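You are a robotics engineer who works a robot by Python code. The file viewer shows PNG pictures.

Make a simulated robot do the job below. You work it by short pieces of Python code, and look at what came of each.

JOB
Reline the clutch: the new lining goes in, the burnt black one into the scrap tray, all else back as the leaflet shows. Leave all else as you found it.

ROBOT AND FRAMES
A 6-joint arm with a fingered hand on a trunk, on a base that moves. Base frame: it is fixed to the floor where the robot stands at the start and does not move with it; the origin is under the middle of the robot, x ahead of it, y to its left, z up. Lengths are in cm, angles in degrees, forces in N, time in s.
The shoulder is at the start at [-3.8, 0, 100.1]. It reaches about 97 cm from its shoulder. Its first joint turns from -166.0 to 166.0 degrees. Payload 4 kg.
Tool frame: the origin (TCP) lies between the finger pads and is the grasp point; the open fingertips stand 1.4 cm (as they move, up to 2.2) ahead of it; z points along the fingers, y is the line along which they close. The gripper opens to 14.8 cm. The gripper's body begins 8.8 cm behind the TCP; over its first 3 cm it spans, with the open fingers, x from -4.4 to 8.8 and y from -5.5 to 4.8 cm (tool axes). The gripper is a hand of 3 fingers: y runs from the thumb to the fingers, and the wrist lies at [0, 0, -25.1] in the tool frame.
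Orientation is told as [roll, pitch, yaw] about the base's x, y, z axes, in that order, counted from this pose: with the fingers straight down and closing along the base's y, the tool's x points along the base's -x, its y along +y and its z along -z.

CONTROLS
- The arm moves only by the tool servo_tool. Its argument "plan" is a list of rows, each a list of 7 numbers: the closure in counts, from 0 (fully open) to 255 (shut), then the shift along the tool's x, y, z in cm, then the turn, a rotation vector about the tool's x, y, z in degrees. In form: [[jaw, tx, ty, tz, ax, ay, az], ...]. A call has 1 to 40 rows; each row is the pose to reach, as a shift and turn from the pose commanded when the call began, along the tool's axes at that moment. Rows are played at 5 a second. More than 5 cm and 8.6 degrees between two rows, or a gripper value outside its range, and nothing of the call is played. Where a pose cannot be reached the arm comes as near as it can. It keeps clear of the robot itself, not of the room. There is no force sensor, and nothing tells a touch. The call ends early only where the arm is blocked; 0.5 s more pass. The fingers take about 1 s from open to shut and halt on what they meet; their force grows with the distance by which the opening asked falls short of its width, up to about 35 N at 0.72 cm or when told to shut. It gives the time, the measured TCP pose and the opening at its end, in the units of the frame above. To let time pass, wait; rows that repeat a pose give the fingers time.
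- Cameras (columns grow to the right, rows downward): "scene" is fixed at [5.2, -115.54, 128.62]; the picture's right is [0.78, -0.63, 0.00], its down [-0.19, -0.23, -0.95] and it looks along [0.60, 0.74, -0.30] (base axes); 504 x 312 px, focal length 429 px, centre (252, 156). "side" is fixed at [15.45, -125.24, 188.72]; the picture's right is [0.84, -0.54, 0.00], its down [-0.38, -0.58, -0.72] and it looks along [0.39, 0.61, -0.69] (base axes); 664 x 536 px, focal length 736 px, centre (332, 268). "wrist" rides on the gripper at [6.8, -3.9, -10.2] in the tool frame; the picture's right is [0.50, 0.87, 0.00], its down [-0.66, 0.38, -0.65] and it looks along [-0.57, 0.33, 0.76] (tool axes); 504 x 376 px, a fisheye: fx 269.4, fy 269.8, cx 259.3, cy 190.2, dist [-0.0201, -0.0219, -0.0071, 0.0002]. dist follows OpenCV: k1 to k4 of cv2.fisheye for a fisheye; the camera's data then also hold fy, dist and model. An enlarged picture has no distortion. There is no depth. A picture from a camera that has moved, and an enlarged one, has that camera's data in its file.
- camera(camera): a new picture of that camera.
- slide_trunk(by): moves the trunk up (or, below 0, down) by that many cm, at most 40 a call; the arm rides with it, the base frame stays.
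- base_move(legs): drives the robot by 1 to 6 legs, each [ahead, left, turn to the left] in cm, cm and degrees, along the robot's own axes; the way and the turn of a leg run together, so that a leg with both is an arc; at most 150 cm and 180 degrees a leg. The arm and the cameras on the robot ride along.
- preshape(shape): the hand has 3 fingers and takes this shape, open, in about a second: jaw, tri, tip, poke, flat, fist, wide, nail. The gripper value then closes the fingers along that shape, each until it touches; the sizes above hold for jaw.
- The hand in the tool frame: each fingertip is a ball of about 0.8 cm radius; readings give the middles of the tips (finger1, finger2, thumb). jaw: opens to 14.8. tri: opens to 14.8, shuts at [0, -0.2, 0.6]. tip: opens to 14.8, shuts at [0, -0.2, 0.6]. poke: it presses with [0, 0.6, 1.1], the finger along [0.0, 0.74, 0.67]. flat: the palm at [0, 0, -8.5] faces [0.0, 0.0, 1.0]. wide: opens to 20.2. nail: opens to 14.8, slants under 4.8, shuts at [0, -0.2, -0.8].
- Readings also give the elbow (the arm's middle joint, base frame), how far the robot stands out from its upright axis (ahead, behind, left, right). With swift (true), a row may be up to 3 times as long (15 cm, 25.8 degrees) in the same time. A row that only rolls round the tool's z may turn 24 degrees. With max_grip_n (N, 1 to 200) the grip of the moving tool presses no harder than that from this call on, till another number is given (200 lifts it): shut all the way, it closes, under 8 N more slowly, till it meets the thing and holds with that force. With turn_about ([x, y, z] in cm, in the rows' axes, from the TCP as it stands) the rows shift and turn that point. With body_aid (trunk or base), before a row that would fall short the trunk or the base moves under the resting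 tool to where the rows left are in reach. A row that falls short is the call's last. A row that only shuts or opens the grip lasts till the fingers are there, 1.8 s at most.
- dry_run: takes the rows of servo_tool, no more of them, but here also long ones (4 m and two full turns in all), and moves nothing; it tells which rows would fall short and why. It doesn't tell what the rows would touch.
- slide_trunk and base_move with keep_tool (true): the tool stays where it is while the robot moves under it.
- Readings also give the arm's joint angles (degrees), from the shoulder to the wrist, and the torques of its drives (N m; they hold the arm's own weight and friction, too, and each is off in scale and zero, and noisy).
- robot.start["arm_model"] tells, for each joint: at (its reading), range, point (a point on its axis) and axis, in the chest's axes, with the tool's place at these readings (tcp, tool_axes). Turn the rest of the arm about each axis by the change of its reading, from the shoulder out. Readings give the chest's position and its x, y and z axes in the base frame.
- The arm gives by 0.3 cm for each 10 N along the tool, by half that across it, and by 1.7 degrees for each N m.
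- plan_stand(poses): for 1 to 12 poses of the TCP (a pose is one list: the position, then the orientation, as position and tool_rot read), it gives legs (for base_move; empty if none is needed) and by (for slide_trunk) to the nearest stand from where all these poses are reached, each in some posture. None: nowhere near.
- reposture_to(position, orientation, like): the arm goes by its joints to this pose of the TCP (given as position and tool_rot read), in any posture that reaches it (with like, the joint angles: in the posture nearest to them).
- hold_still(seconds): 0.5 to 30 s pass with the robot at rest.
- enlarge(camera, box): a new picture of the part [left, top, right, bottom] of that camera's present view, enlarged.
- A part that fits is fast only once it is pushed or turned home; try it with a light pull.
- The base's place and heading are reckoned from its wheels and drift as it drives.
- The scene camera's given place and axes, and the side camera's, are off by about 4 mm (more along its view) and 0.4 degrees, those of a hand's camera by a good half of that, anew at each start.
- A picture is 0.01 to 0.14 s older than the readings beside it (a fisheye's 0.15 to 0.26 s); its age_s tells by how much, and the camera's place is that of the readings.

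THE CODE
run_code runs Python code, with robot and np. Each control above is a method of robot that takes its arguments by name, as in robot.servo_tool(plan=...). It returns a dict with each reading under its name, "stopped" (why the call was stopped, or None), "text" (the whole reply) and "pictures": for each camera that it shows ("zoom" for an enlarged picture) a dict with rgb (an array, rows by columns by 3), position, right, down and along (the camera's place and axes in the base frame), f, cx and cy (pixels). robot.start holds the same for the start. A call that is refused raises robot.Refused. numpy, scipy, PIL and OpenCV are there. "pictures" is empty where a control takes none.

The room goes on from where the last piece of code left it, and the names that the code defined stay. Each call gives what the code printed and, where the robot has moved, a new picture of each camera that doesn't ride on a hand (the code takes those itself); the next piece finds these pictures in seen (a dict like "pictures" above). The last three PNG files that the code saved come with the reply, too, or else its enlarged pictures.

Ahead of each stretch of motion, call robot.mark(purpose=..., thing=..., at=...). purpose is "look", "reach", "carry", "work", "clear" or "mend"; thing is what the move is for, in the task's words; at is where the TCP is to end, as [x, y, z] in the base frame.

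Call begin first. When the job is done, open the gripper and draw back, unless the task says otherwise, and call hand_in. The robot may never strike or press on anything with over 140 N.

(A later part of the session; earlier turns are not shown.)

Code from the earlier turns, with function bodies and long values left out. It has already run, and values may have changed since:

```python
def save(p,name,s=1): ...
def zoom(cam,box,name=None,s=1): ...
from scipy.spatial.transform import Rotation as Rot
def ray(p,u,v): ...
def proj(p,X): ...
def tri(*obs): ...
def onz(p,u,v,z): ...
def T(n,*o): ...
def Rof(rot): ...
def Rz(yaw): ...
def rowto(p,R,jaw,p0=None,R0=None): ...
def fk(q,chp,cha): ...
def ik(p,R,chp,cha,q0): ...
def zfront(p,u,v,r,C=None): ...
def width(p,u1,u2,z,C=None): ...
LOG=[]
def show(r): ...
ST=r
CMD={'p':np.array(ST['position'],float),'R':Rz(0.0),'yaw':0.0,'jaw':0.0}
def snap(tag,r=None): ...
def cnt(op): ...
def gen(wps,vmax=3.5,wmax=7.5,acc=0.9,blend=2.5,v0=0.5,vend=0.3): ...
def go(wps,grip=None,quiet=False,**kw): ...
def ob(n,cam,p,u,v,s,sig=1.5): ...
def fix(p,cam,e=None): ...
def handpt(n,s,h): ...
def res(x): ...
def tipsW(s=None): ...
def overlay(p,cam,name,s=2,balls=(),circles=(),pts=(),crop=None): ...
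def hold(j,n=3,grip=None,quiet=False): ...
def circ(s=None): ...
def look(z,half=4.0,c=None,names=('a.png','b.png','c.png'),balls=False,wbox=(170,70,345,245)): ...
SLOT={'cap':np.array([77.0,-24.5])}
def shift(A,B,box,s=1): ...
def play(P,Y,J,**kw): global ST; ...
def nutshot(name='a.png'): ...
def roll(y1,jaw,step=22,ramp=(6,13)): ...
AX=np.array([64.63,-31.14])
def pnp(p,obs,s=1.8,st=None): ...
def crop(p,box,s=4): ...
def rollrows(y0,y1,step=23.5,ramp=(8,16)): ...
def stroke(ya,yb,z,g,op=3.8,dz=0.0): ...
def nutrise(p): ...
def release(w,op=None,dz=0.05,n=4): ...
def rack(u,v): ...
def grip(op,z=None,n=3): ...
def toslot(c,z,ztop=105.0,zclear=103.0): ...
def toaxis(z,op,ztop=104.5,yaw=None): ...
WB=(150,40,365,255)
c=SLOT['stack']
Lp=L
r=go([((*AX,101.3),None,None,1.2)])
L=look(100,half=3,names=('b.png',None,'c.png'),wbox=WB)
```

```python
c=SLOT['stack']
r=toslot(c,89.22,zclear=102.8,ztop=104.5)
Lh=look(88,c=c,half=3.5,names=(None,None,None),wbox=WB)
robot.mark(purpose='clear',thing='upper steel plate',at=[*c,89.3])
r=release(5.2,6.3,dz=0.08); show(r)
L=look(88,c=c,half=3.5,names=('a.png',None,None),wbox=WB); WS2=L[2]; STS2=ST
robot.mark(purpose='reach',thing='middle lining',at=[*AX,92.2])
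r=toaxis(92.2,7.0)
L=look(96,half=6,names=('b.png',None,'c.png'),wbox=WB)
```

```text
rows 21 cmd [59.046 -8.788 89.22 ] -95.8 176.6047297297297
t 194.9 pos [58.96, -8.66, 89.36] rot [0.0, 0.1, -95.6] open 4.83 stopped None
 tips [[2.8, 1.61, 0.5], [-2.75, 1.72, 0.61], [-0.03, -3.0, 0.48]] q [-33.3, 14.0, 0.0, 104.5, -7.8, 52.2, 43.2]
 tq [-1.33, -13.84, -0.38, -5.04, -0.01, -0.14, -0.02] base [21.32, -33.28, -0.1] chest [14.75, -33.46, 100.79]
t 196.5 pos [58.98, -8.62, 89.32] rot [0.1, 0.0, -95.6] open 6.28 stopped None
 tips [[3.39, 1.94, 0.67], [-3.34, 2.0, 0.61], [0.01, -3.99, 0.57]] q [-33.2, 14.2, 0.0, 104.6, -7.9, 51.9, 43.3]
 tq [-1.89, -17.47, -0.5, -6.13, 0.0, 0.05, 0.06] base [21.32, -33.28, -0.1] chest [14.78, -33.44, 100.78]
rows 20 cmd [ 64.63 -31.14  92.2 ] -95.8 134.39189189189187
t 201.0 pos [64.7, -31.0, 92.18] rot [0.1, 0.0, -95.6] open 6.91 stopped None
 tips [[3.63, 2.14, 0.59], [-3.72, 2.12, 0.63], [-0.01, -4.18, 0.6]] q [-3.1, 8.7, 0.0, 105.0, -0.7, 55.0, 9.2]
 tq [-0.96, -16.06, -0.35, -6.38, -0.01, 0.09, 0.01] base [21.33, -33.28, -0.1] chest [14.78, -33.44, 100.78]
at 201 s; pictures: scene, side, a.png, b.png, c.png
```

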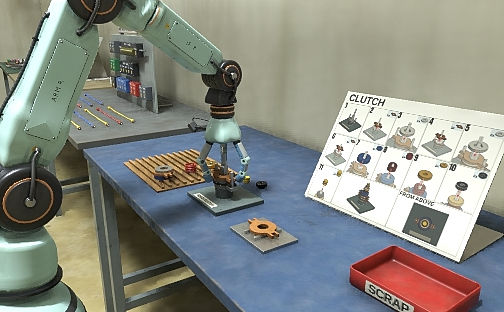

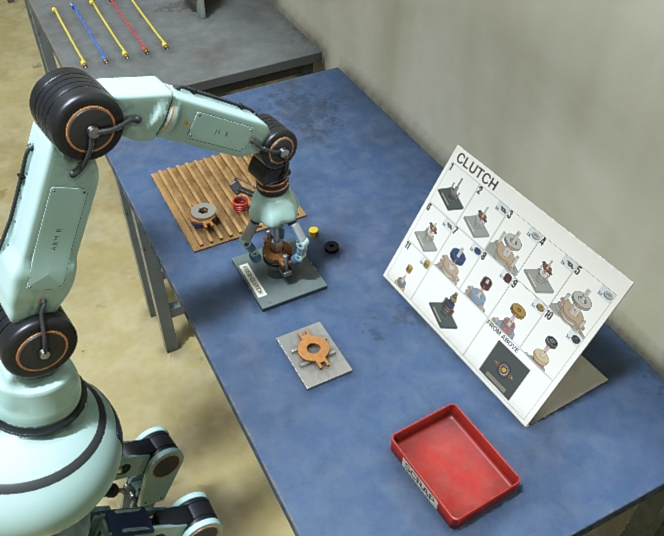

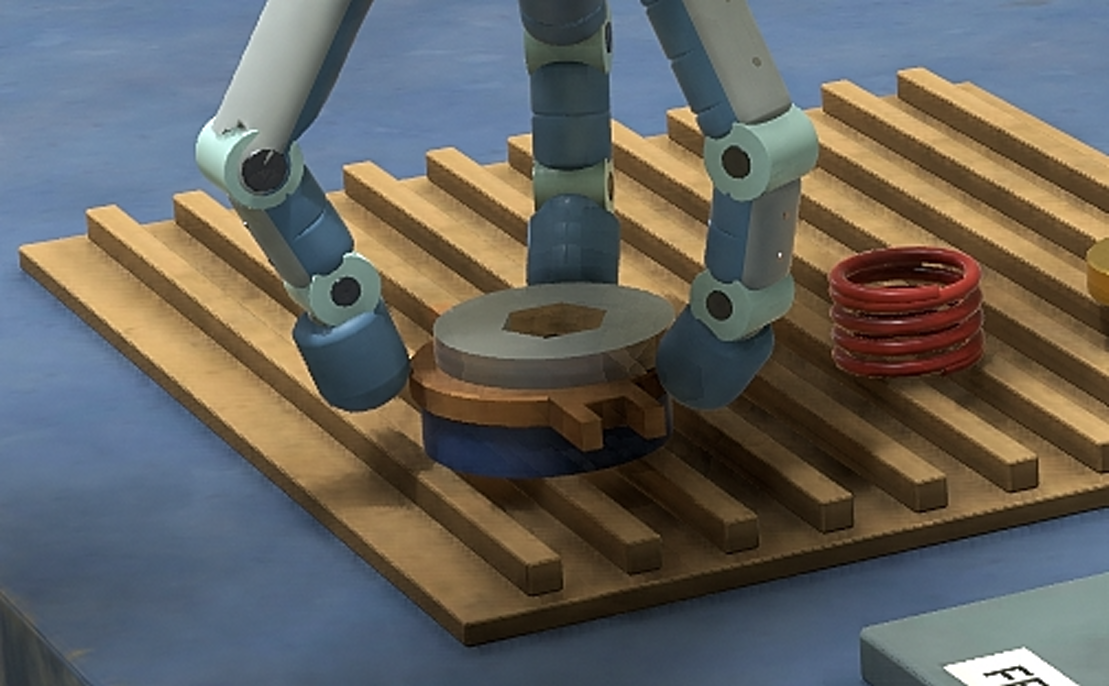

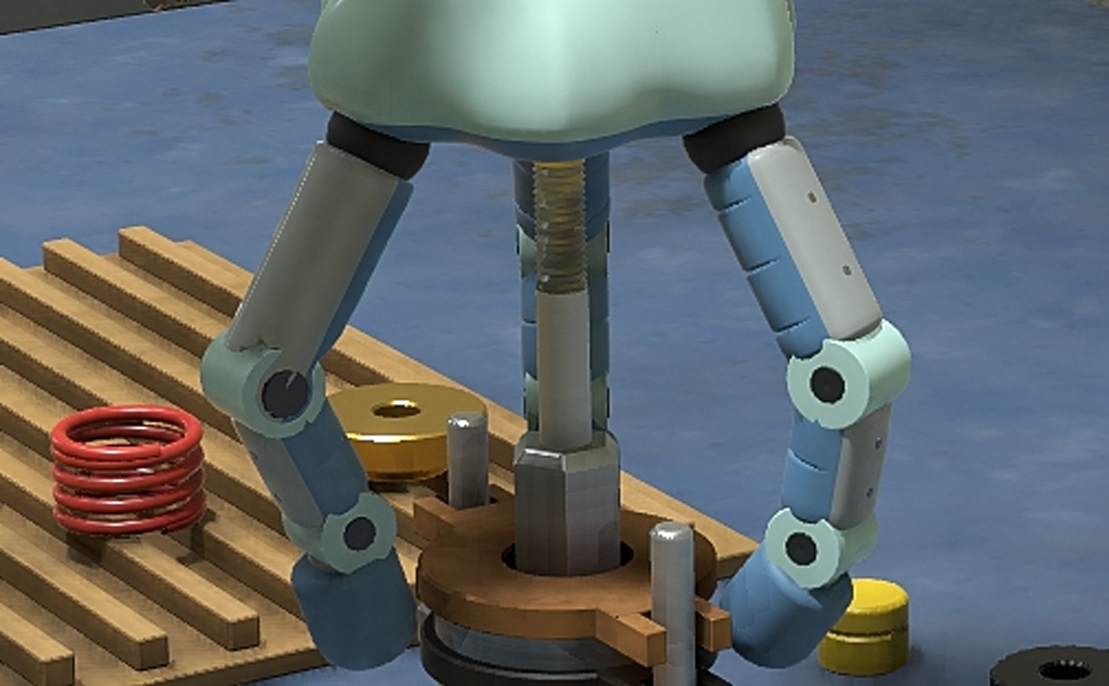

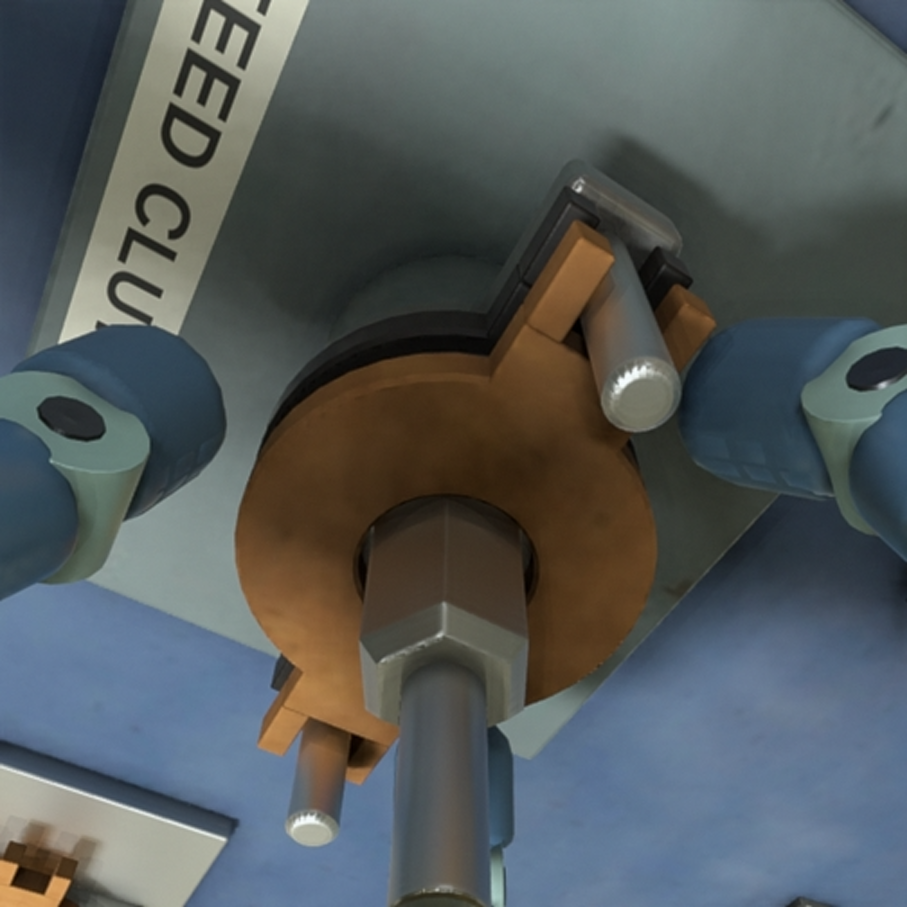

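```python
robot.mark(purpose='carry',thing='middle lining',at=[*SLOT['stack'],89.65])
r=grip(5.2,92.17,n=4); show(r); print(circ())
r=go([((*AX,97.0),None,None,0.8)],v0=0.15); print(circ())
L=look(94,half=3.5,names=('b.png',None,'c.png'),wbox=WB)
```

```text
t 202.5 pos [64.71, -31.0, 92.19] rot [0.1, 0.0, -95.6] open 5.57 stopped None
 tips [[2.98, 1.74, 0.52], [-3.01, 1.68, 0.57], [-0.05, -3.54, 0.56]] q [-3.1, 8.7, 0.0, 105.0, -0.7, 54.9, 9.2]
 tq [-0.94, -16.12, -0.52, -6.84, 0.04, 0.2, 0.03] base [21.33, -33.28, -0.1] chest [14.79, -33.44, 100.78]
(array([ 0.  , -0.06]), np.float64(5.36), array([ 64.65, -30.99,  91.64]))
rows 7 cmd [ 64.63 -31.14  97.  ] -95.8 165.40540540540542
t 204.3 pos [64.61, -31.06, 96.96] rot [0.1, 0.0, -95.6] open 5.6 stopped None
 tips [[2.98, 1.74, 0.52], [-3.01, 1.68, 0.57], [-0.05, -3.54, 0.56]] q [-3.1, 5.5, 0.0, 100.9, -0.7, 62.1, 9.1]
 tq [-0.45, -16.12, -0.65, -7.27, 0.04, 0.23, 0.04] base [21.32, -33.28, -0.1] chest [14.78, -33.44, 100.78]
(array([ 0.  , -0.06]), np.float64(5.36), array([ 64.55, -31.05,  96.41]))
at 204 s; pictures: scene, side, b.png, c.png
```

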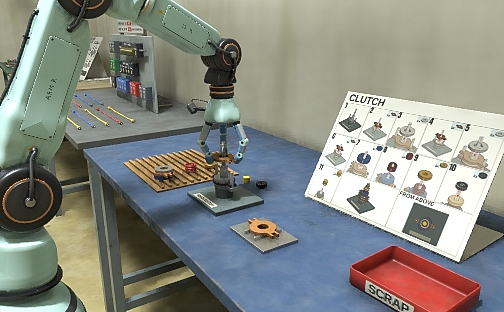

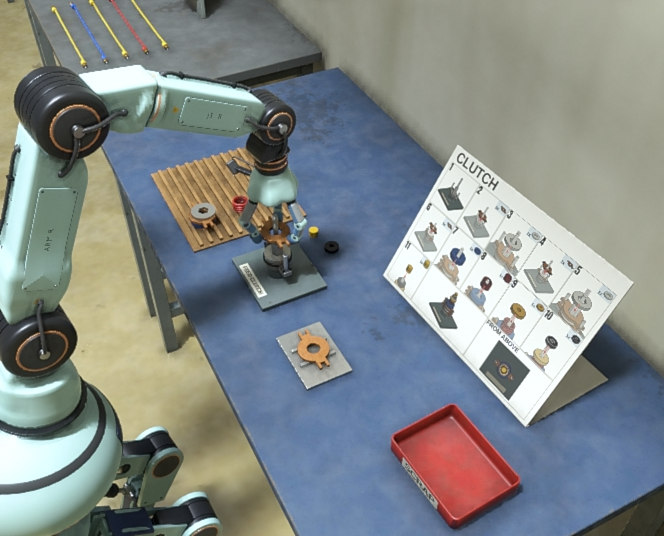

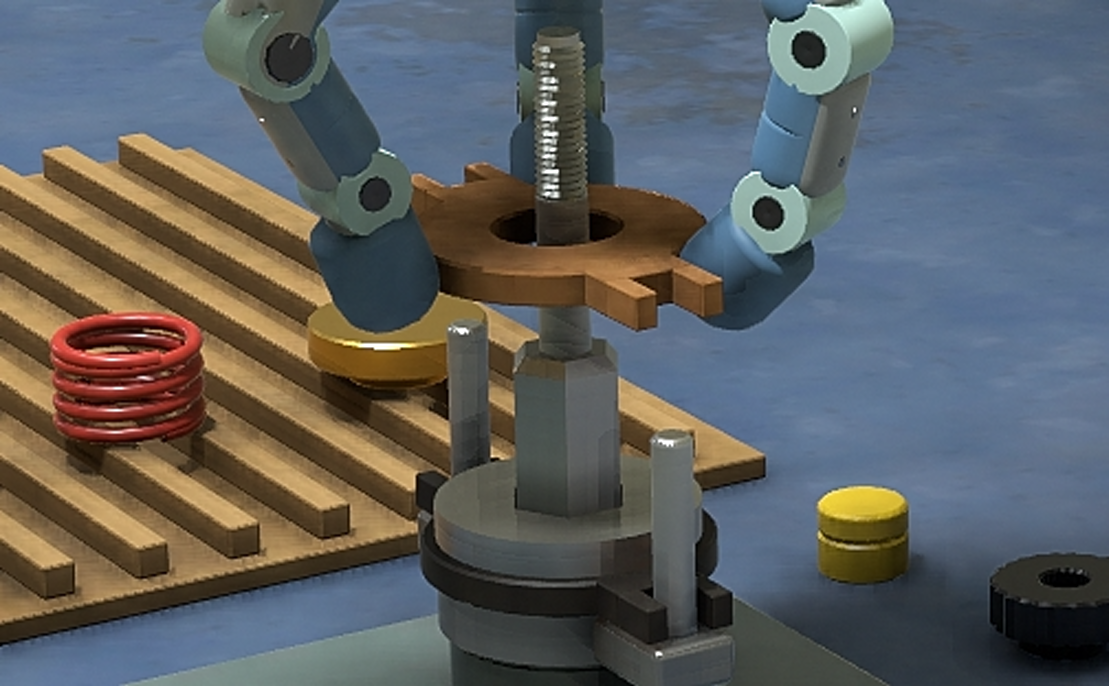

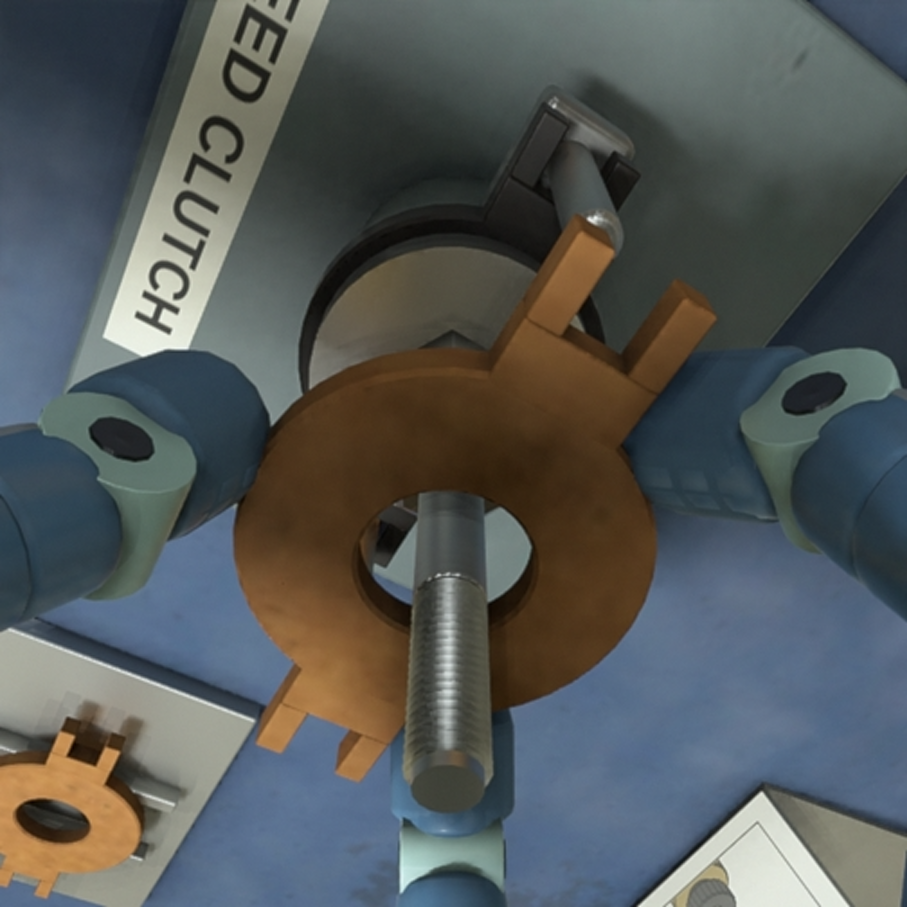

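```python
c=SLOT['stack']
r=toslot(c,89.6,zclear=102.5,ztop=104.5)
Lh=look(88,c=c,half=3.5,names=(None,None,None),wbox=WB)
robot.mark(purpose='clear',thing='middle lining',at=[*c,89.7])
r=release(5.88,6.9,dz=0.08); show(r)
L=look(88.5,c=c,half=3.5,names=('a.png',None,None),wbox=WB); WL2=L[2]; STL2=ST
robot.mark(purpose='reach',thing='lower steel plate',at=[*AX,91.75])
def toaxis(z,op,ztop=104.5,yaw=None,vlast=0.8,**kw):
    p=CMD['p']; c=p[:2]; d=(c-AX)/np.linalg.norm(c-AX); j=None if op is None else cnt(op)
    return go([((*c,p[2]+2),None,None),((*c,p[2]+8),None,None),((*(AX+7*d),ztop),yaw,j),((*AX,ztop),yaw,j),((*AX,z+1.2),yaw,j),((*AX,z),yaw,j,vlast)],blend=4,**kw)
r=toaxis(91.75,6.4,vlast=0.4,vend=0.15)
L=look(95,half=6,names=('b.png',None,'c.png'),wbox=WB)
```

```text
rows 25 cmd [59.046 -8.788 89.6  ] -95.8 165.40540540540542
t 209.6 pos [58.89, -8.61, 89.83] rot [0.1, 0.0, -95.6] open 5.65 stopped None
 tips [[2.98, 1.74, 0.52], [-3.03, 1.58, 0.47], [-0.06, -3.59, 0.55]] q [-33.4, 13.9, 0.0, 104.2, -7.9, 52.6, 43.4]
 tq [-1.79, -14.64, -0.13, -5.3, 0.24, 0.2, -0.01] base [21.33, -33.28, -0.1] chest [14.77, -33.46, 100.79]
t 211.1 pos [59.0, -8.75, 89.7] rot [0.1, 0.0, -95.6] open 6.9 stopped None
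 tips [[3.71, 2.07, 0.64], [-3.74, 2.12, 0.6], [-0.03, -4.14, 0.63]] q [-33.2, 13.8, 0.0, 104.4, -7.8, 52.5, 43.2]
 tq [-1.75, -16.35, -0.55, -6.24, 0.05, 0.1, 0.06] base [21.32, -33.28, -0.1] chest [14.78, -33.44, 100.78]
rows 22 cmd [ 64.63 -31.14  91.75] -95.8 144.7297297297297
t 216.0 pos [64.6, -31.06, 91.81] rot [0.1, 0.1, -95.6] open 6.37 stopped None
 tips [[3.41, 2.04, 0.61], [-3.46, 1.95, 0.6], [0.02, -4.01, 0.65]] q [-3.0, 9.0, 0.0, 105.3, -0.7, 54.3, 9.1]
 tq [-0.53, -15.31, -0.23, -5.81, 0.08, 0.26, 0.02] base [21.32, -33.28, -0.1] chest [14.77, -33.45, 100.78]
at 216 s; pictures: scene, side, a.png, b.png, c.png
```

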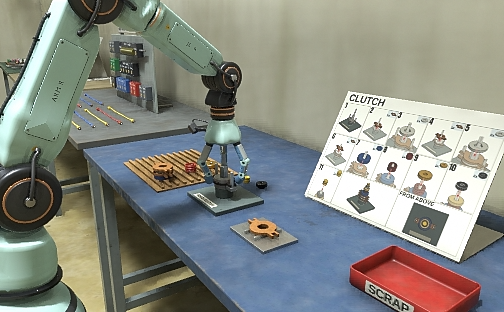

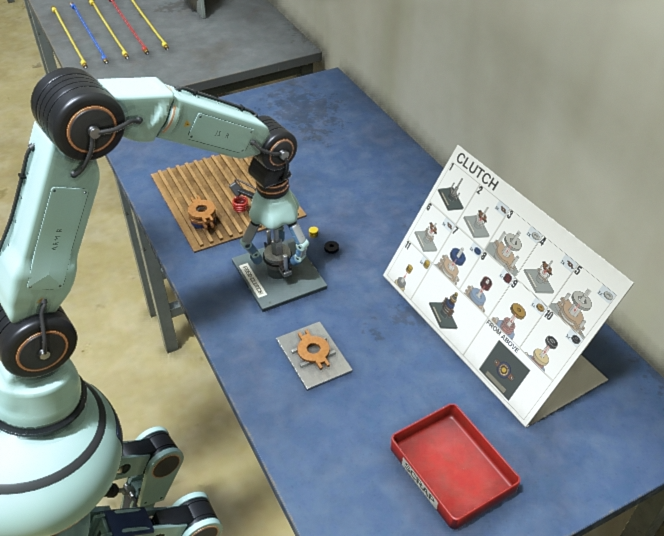

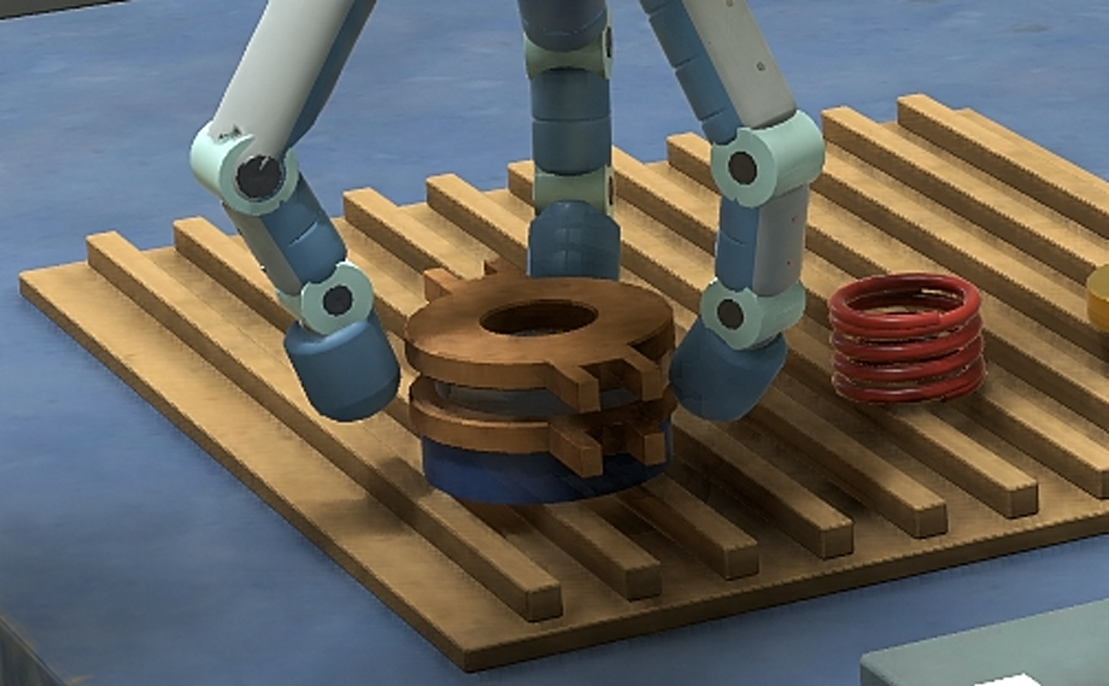

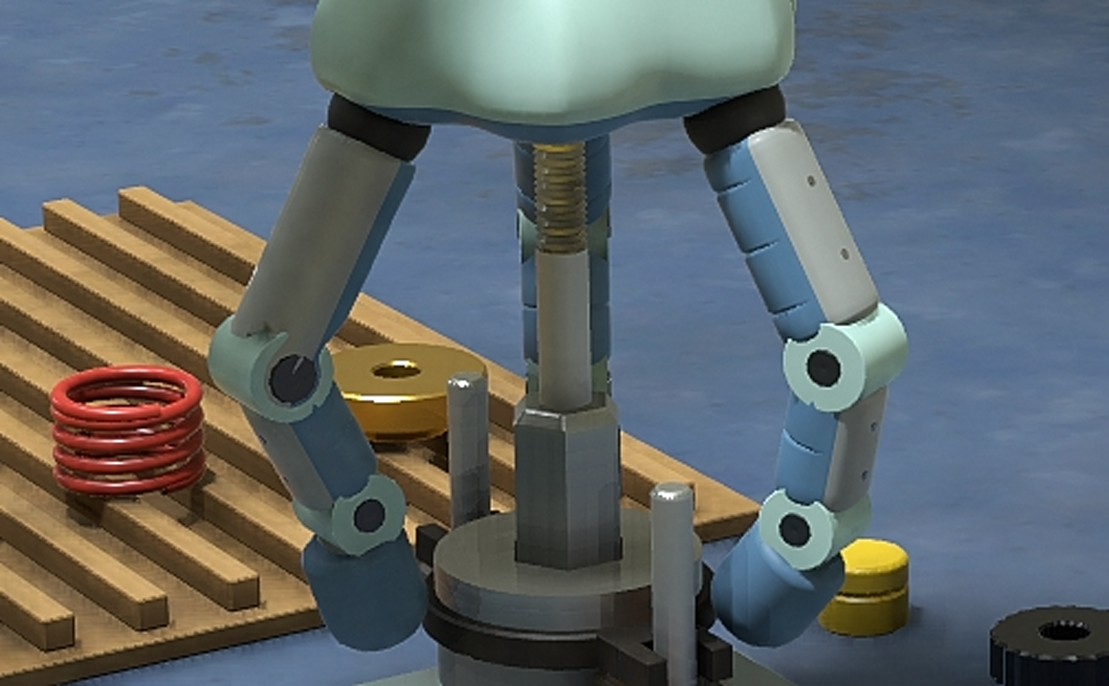

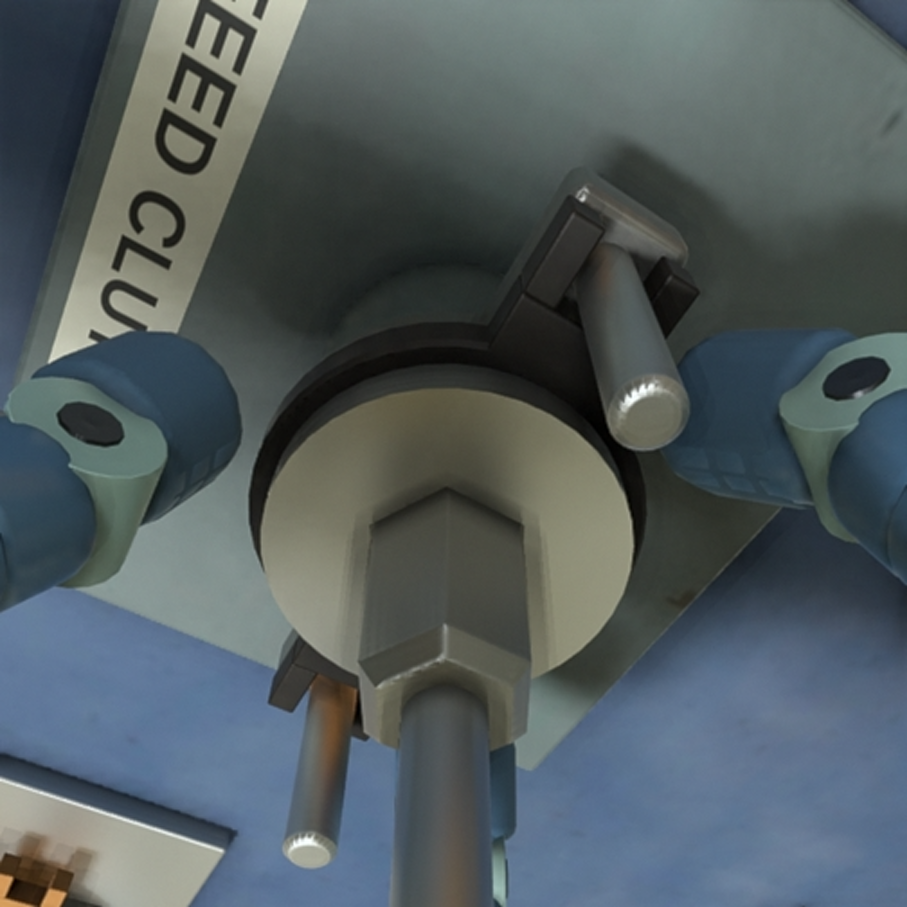

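```python
robot.mark(purpose='carry',thing='lower steel plate',at=[*SLOT['stack'],90.6])
r=grip(4.55,91.68,n=4); show(r); print(circ())
Lb=look(95,half=6,names=('a.png',None,None),wbox=WB)
print(shift(L[0],Lb[0],(320,0,780,150),2.2))
r=go([((*AX,96.5),None,None,0.7)],v0=0.15); print(circ())
L=look(94,half=3.5,names=('b.png',None,'c.png'),wbox=WB)
```

```text
t 217.6 pos [64.61, -31.07, 91.86] rot [0.1, 0.0, -95.6] open 5.03 stopped None
 tips [[2.68, 1.53, 0.52], [-2.68, 1.62, 0.49], [0.03, -3.25, 0.5]] q [-3.1, 9.0, 0.0, 105.3, -0.8, 54.4, 9.2]
 tq [-0.22, -14.33, -0.02, -5.73, 0.17, 0.17, 0.04] base [21.33, -33.28, -0.1] chest [14.77, -33.44, 100.78]
(array([-0.03, -0.09]), np.float64(4.71), array([ 64.52, -31.09,  91.36]))
(array([-0.085,  0.482], dtype=float32), 0.98)
rows 8 cmd [ 64.63 -31.14  96.5 ] -95.8 176.6047297297297
t 219.6 pos [64.68, -31.0, 96.6] rot [0.1, 0.0, -95.6] open 4.91 stopped None
 tips [[2.68, 1.53, 0.52], [-2.74, 1.58, 0.55], [0.03, -3.25, 0.5]] q [-3.2, 5.9, 0.0, 101.3, -0.7, 61.5, 9.2]
 tq [-0.7, -15.39, -0.25, -7.05, 0.03, 0.21, 0.01] base [21.33, -33.28, -0.1] chest [14.79, -33.44, 100.78]
(array([-0.05, -0.08]), np.float64(4.73), array([ 64.59, -31.04,  96.08]))
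at 220 s; pictures: scene, side, a.png, b.png, c.png
```

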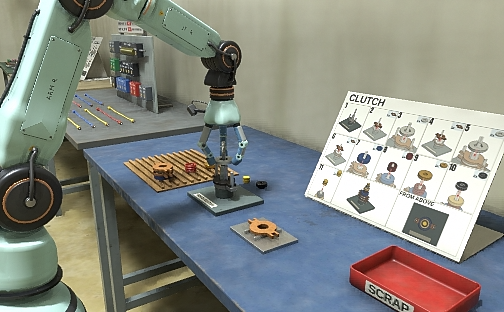

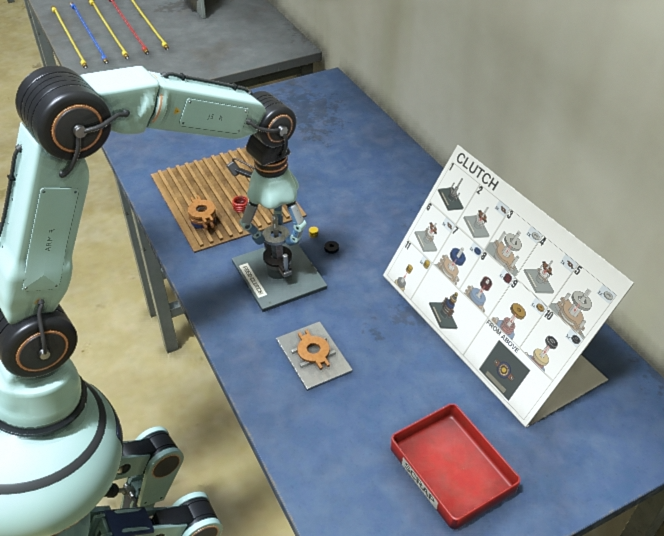

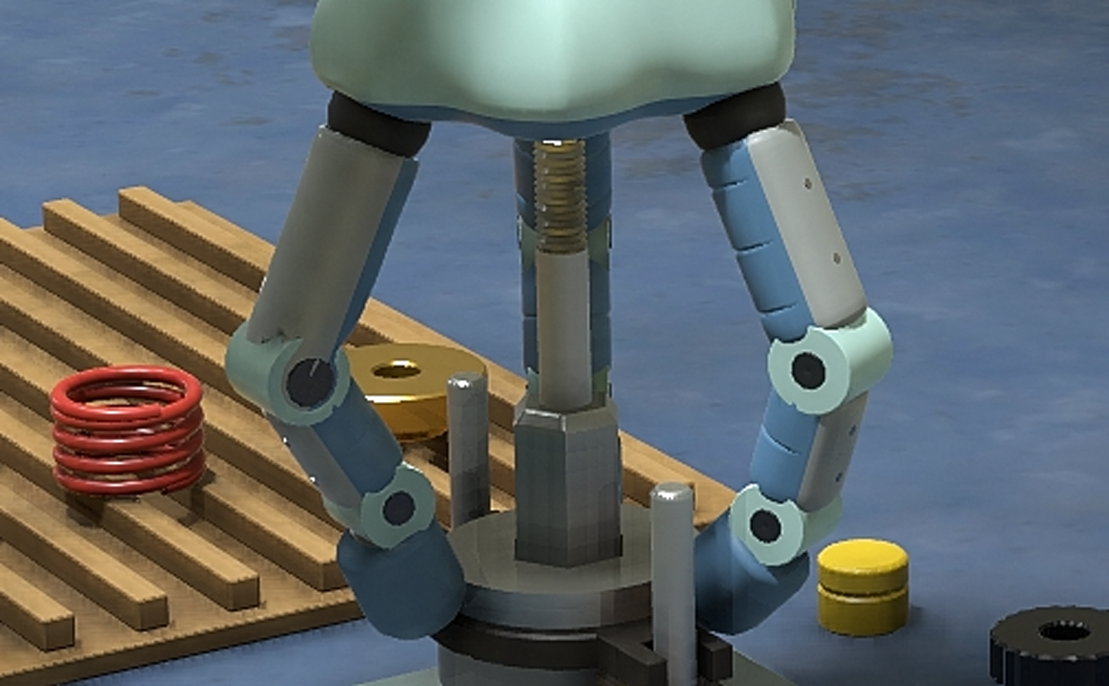

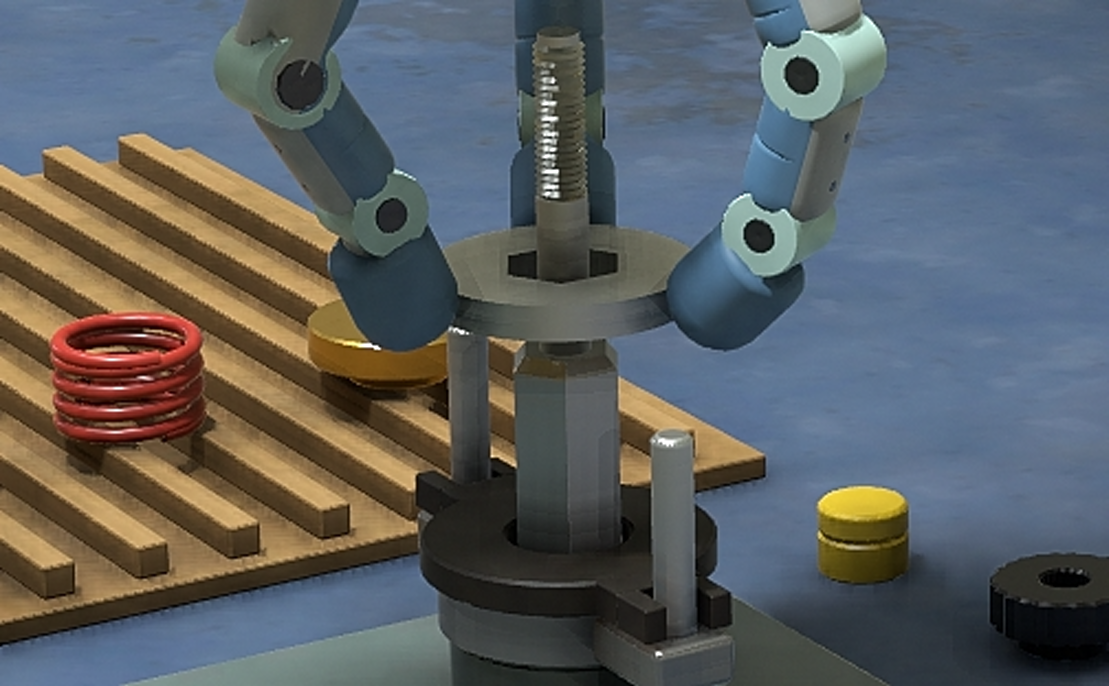

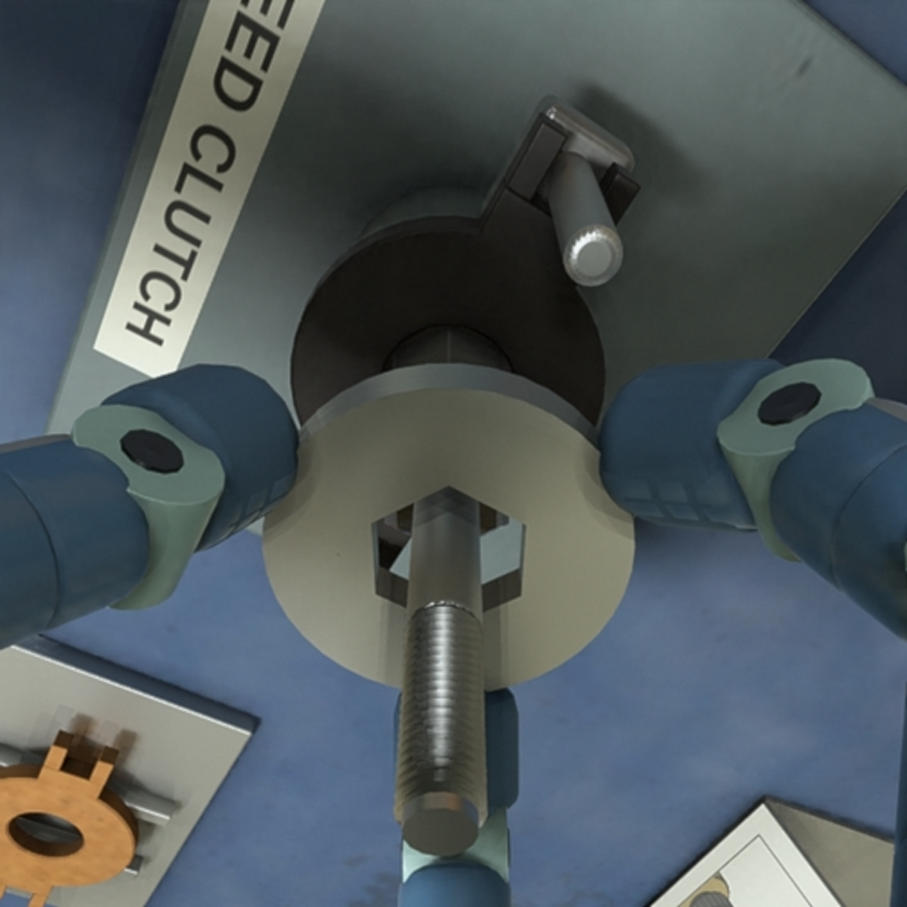

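```python
c=SLOT['stack']
r=toslot(c,90.58,zclear=102.8,ztop=104.5)
Lh=look(89,c=c,half=3.5,names=(None,None,None),wbox=WB)
robot.mark(purpose='clear',thing='lower steel plate',at=[*c,90.7])
r=release(5.2,6.3,dz=0.08); show(r)
L=look(89,c=c,half=3.5,names=('a.png',None,None),wbox=WB); WS1=L[2]; STS1=ST
Lc=look(92,half=7,names=('b.png','c.png',None))
```

```text
rows 25 cmd [59.046 -8.788 90.58 ] -95.8 176.6047297297297
t 224.9 pos [59.1, -8.71, 90.93] rot [0.3, 0.1, -95.6] open 4.88 stopped None
 tips [[2.74, 1.45, 0.5], [-2.74, 1.51, 0.64], [-0.03, -3.19, 0.59]] q [-33.4, 12.8, 0.0, 103.7, -7.8, 54.0, 43.2]
 tq [-1.07, -13.69, -0.28, -4.31, -0.09, 0.11, 0.04] base [21.32, -33.28, -0.1] chest [14.74, -33.46, 100.79]
t 226.5 pos [58.9, -8.72, 90.63] rot [0.1, -0.1, -95.5] open 6.22 stopped None
 tips [[3.29, 1.92, 0.57], [-3.42, 1.91, 0.52], [0.02, -3.91, 0.58]] q [-33.4, 13.0, 0.0, 103.8, -7.7, 53.9, 43.1]
 tq [-2.19, -16.07, 0.08, -6.46, 0.02, 0.16, 0.01] base [21.32, -33.28, -0.1] chest [14.78, -33.44, 100.78]
at 227 s; pictures: scene, side, a.png, b.png, c.png
```

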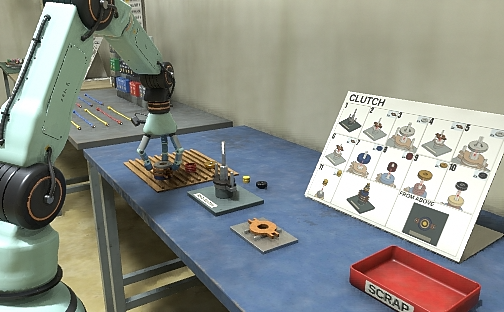

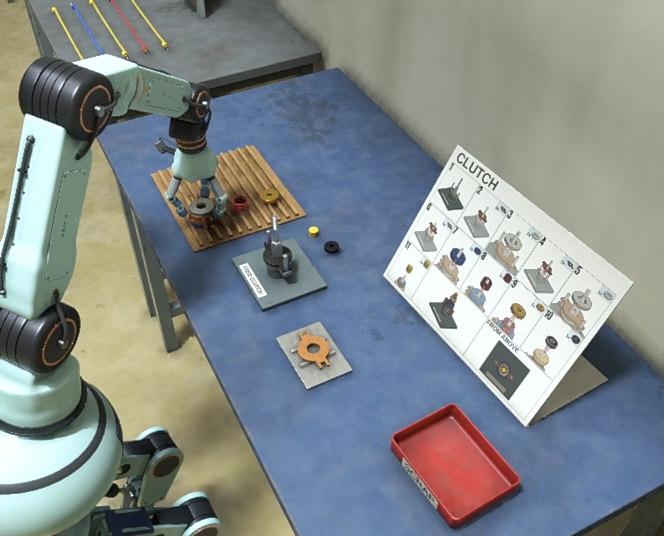

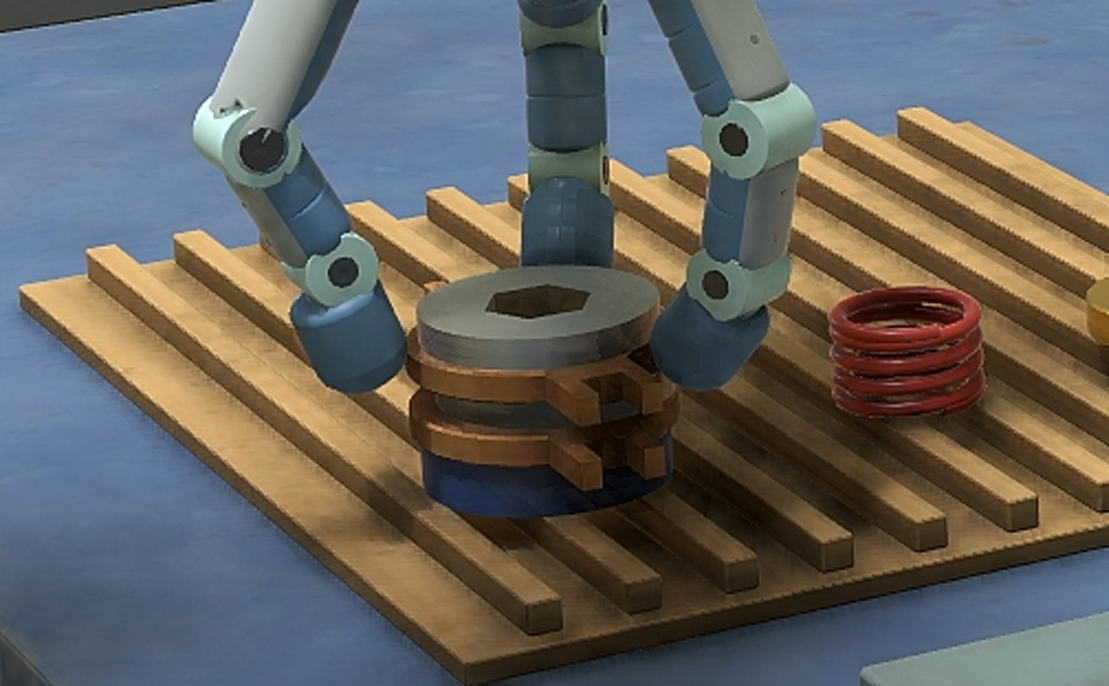

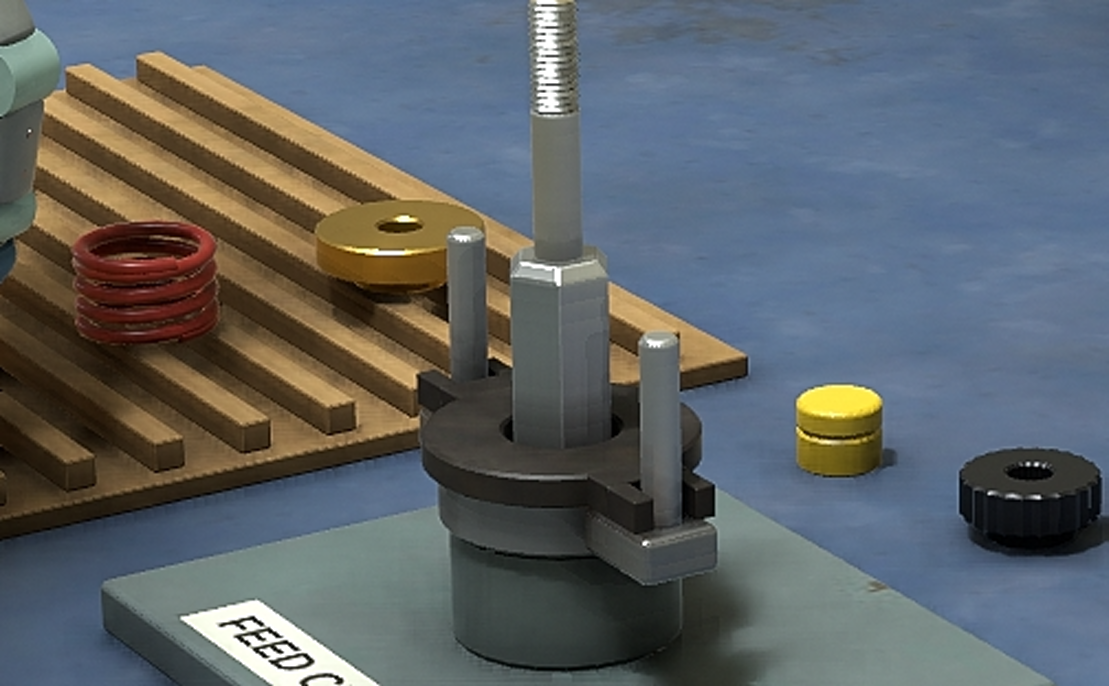

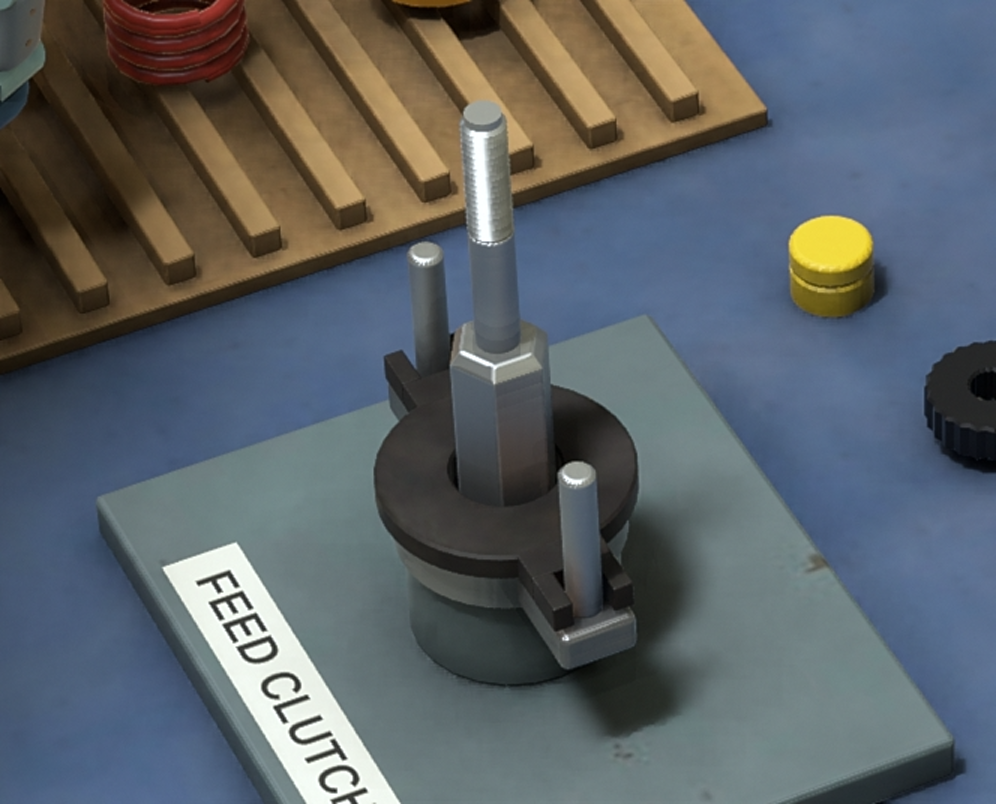

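```python
CMD['tilt']=0.0
def Rt(yaw,tilt): return Rz(yaw)@Rot.from_rotvec([-np.radians(tilt),0,0]).as_matrix()
def rows6(Q):
    return [rowto(q[:3],Rt(q[3],q[5]),np.clip(q[4],0,255)) for q in Q]
def play6(Q,**kw):
    global ST
    for i in range(0,len(Q),40):
        out=robot.servo_tool(plan=rows6(Q[i:i+40]),**kw); q=Q[min(i+40,len(Q))-1]
        CMD.update(p=np.array(q[:3],float),R=Rt(q[3],q[5]),yaw=float(q[3]),jaw=float(q[4]),tilt=float(q[5]))
        ST=out; LOG.append((CMD['p'].copy(),CMD['yaw'],CMD['jaw'],{k:v for k,v in out.items() if k!='pictures'}))
        if out['stopped']: print('STOPPED',out['stopped']); break
    return out
def gen6(wps,vmax=3.5,wmax=7.5,acc=0.9,blend=2.5,v0=0.5,vend=0.3):
    """wps: (pos,yaw,jaw,tilt[,speed])"""
    K=[np.r_[CMD['p'],CMD['yaw'],CMD['jaw'],CMD['tilt']]]; V=[]
    for w_ in wps:
        pv=K[-1]; K.append(np.r_[w_[0],[pv[3+k] if w_[1+k] is None else w_[1+k] for k in range(3)]]); V.append(w_[4] if len(w_)>4 else vmax)
    K=np.array(K,float)
    def L(a,b): return max(np.linalg.norm(a[:3]-b[:3]),np.hypot(a[3]-b[3],a[5]-b[5])*vmax/wmax,1e-6)
    pts=[K[0]]; vl=[V[0]]
    def line(a,b,v):
        n=max(2,int(L(a,b)/0.03))
        for t in np.linspace(0,1,n+1)[1:]: pts.append(a+(b-a)*t); vl.append(v)
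    cur=K[0]
    for i in range(1,len(K)):
        if i<len(K)-1:
            l0,l1=L(K[i-1],K[i]),L(K[i],K[i+1]); d0=K[i,:3]-K[i-1,:3]; d1=K[i+1,:3]-K[i,:3]
            b=0 if d0@d1>0.995*np.linalg.norm(d0)*np.linalg.norm(d1) else min(blend,0.49*l0,0.49*l1)
            A=K[i]+(K[i-1]-K[i])*b/l0; B=K[i]+(K[i+1]-K[i])*b/l1
            line(cur,A,V[i-1])
            if b>0:
                for t in np.linspace(0,1,80)[1:]:
                    pts.append((1-t)**2*A+2*t*(1-t)*K[i]+t*t*B); vl.append(min(max(V[i-1],V[i]),max(0.6,0.7*b)))
            cur=B
        else: line(cur,K[i],V[i-1])
    pts=np.array(pts); ds=np.array([L(a,b) for a,b in zip(pts[:-1],pts[1:])]); v=np.array(vl,float)
    v[0]=min(v[0],v0); v[-1]=min(v[-1],vend)
    for i in range(1,len(v)): v[i]=min(v[i],np.sqrt(v[i-1]**2+2*acc*ds[i-1]))
    for i in range(len(v)-2,-1,-1): v[i]=min(v[i],np.sqrt(v[i+1]**2+2*acc*ds[i]))
    t=np.r_[0,np.cumsum(ds/(0.5*(v[1:]+v[:-1])))]
    n=max(1,int(np.ceil(t[-1]))); tt=np.linspace(0,t[-1],n+1)[1:]
    return np.array([np.interp(tt,t,pts[:,k]) for k in range(6)]).T
def go6(wps,**kw):
    Q=gen6(wps,**kw); r=play6(Q); print('rows',len(Q),'cmd',CMD['p'],CMD['yaw'],CMD['tilt'],CMD['jaw']); show(r); return r
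YT=-171.0; AL=20.0
RT=Rt(YT,AL); DT=np.array([0,2.25,0.8])
PL1=np.r_[AX,89.97]-RT@DT
print(PL1,'thumb',PL1+RT@[0,-5.2,0.78],'f1',PL1+RT@[4.5,2.6,0.78],'f2',PL1+RT@[-4.5,2.6,0.78],'cam',PL1+RT@[10,-6,-10],'shaft in tool',RT.T@(np.r_[AX,100.33]-PL1))
p=CMD['p']
WP=[((*p[:2],p[2]+2),None,None,None),((*p[:2],p[2]+7),None,None,None),((62.5,-20,105),-150,cnt(7.8),14),((*PL1[:2],104.5),YT,cnt(7.8),AL),((*PL1[:2],PL1[2]+2.0),YT,cnt(7.8),AL,2.0)]
Q=gen6(WP,blend=4); print(len(Q)); print(robot.dry_run(plan=rows6(Q))['text'])
Zt=zoom('side',[370,390,540,536]); Zts=zoom('scene',[335,230,504,312],'a.png',2.2)
Df=fix(Zt,'side'); Sf=fix(Zts,'scene')
```

```text
[ 64.256 -28.781  89.952] thumb [ 63.534 -24.219  87.441] f1 [ 69.125 -30.754  90.109] f2 [ 60.236 -32.162  90.109] cam [ 72.716 -18.27   97.297] shaft in tool [-0.     5.793 -8.935]
23
every row is in reach
fingertips at the last pose, as now bent (base frame): [[67.8, -30.0, 92.1], [61.2, -31.1, 92.1], [63.7, -25.2, 90.1]]
at 227 s; pictures: scene, side, a.png
```

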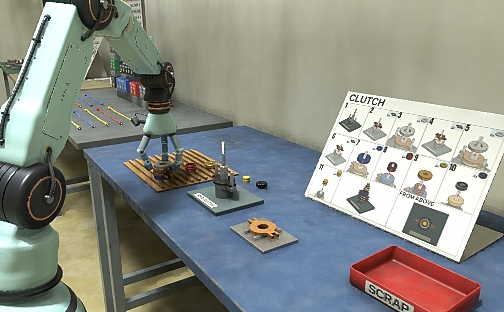

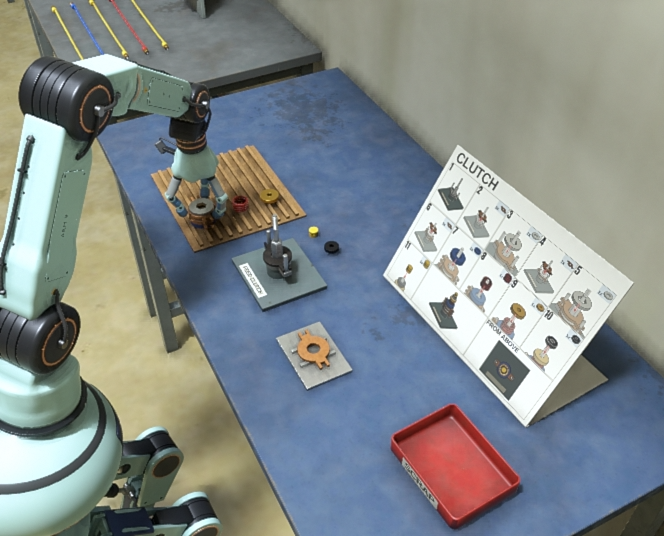

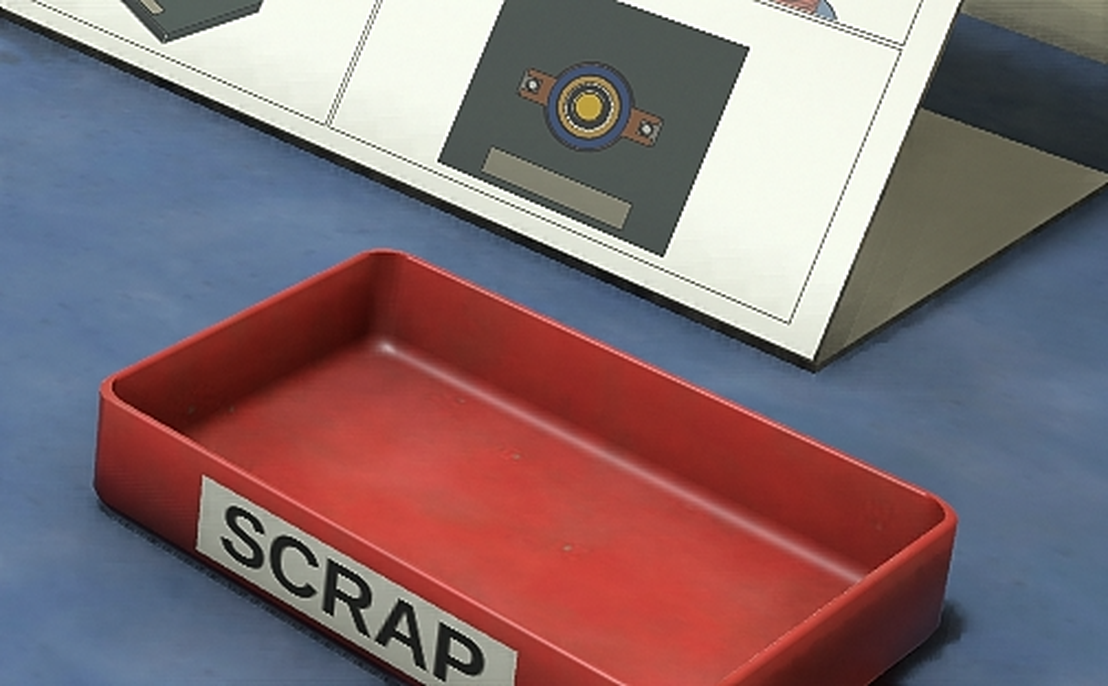

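```python
robot.mark(purpose='reach',thing='burnt black lining',at=list(PL1))
r=go6(WP,blend=4)
L=look(95,half=8,names=('a.png','b.png','c.png'),wbox=(120,10,400,290))
```

```text
rows 23 cmd [ 64.256 -28.781  91.952] -171.0 20.0 120.60810810810813
t 231.5 pos [64.3, -28.62, 91.94] rot [20.0, 0.0, -170.8] open 7.65 stopped None
 tips [[3.98, 2.2, 0.63], [-4.0, 2.31, 0.63], [-0.04, -4.66, 0.61]] q [-17.7, 10.7, 0.0, 105.8, -27.3, 58.8, 114.0]
 tq [-1.64, -16.86, -0.51, -5.94, -0.31, 0.15, 0.04] base [21.33, -33.28, -0.1] chest [14.8, -33.44, 100.78]
at 231 s; pictures: scene, side, a.png, b.png, c.png
```

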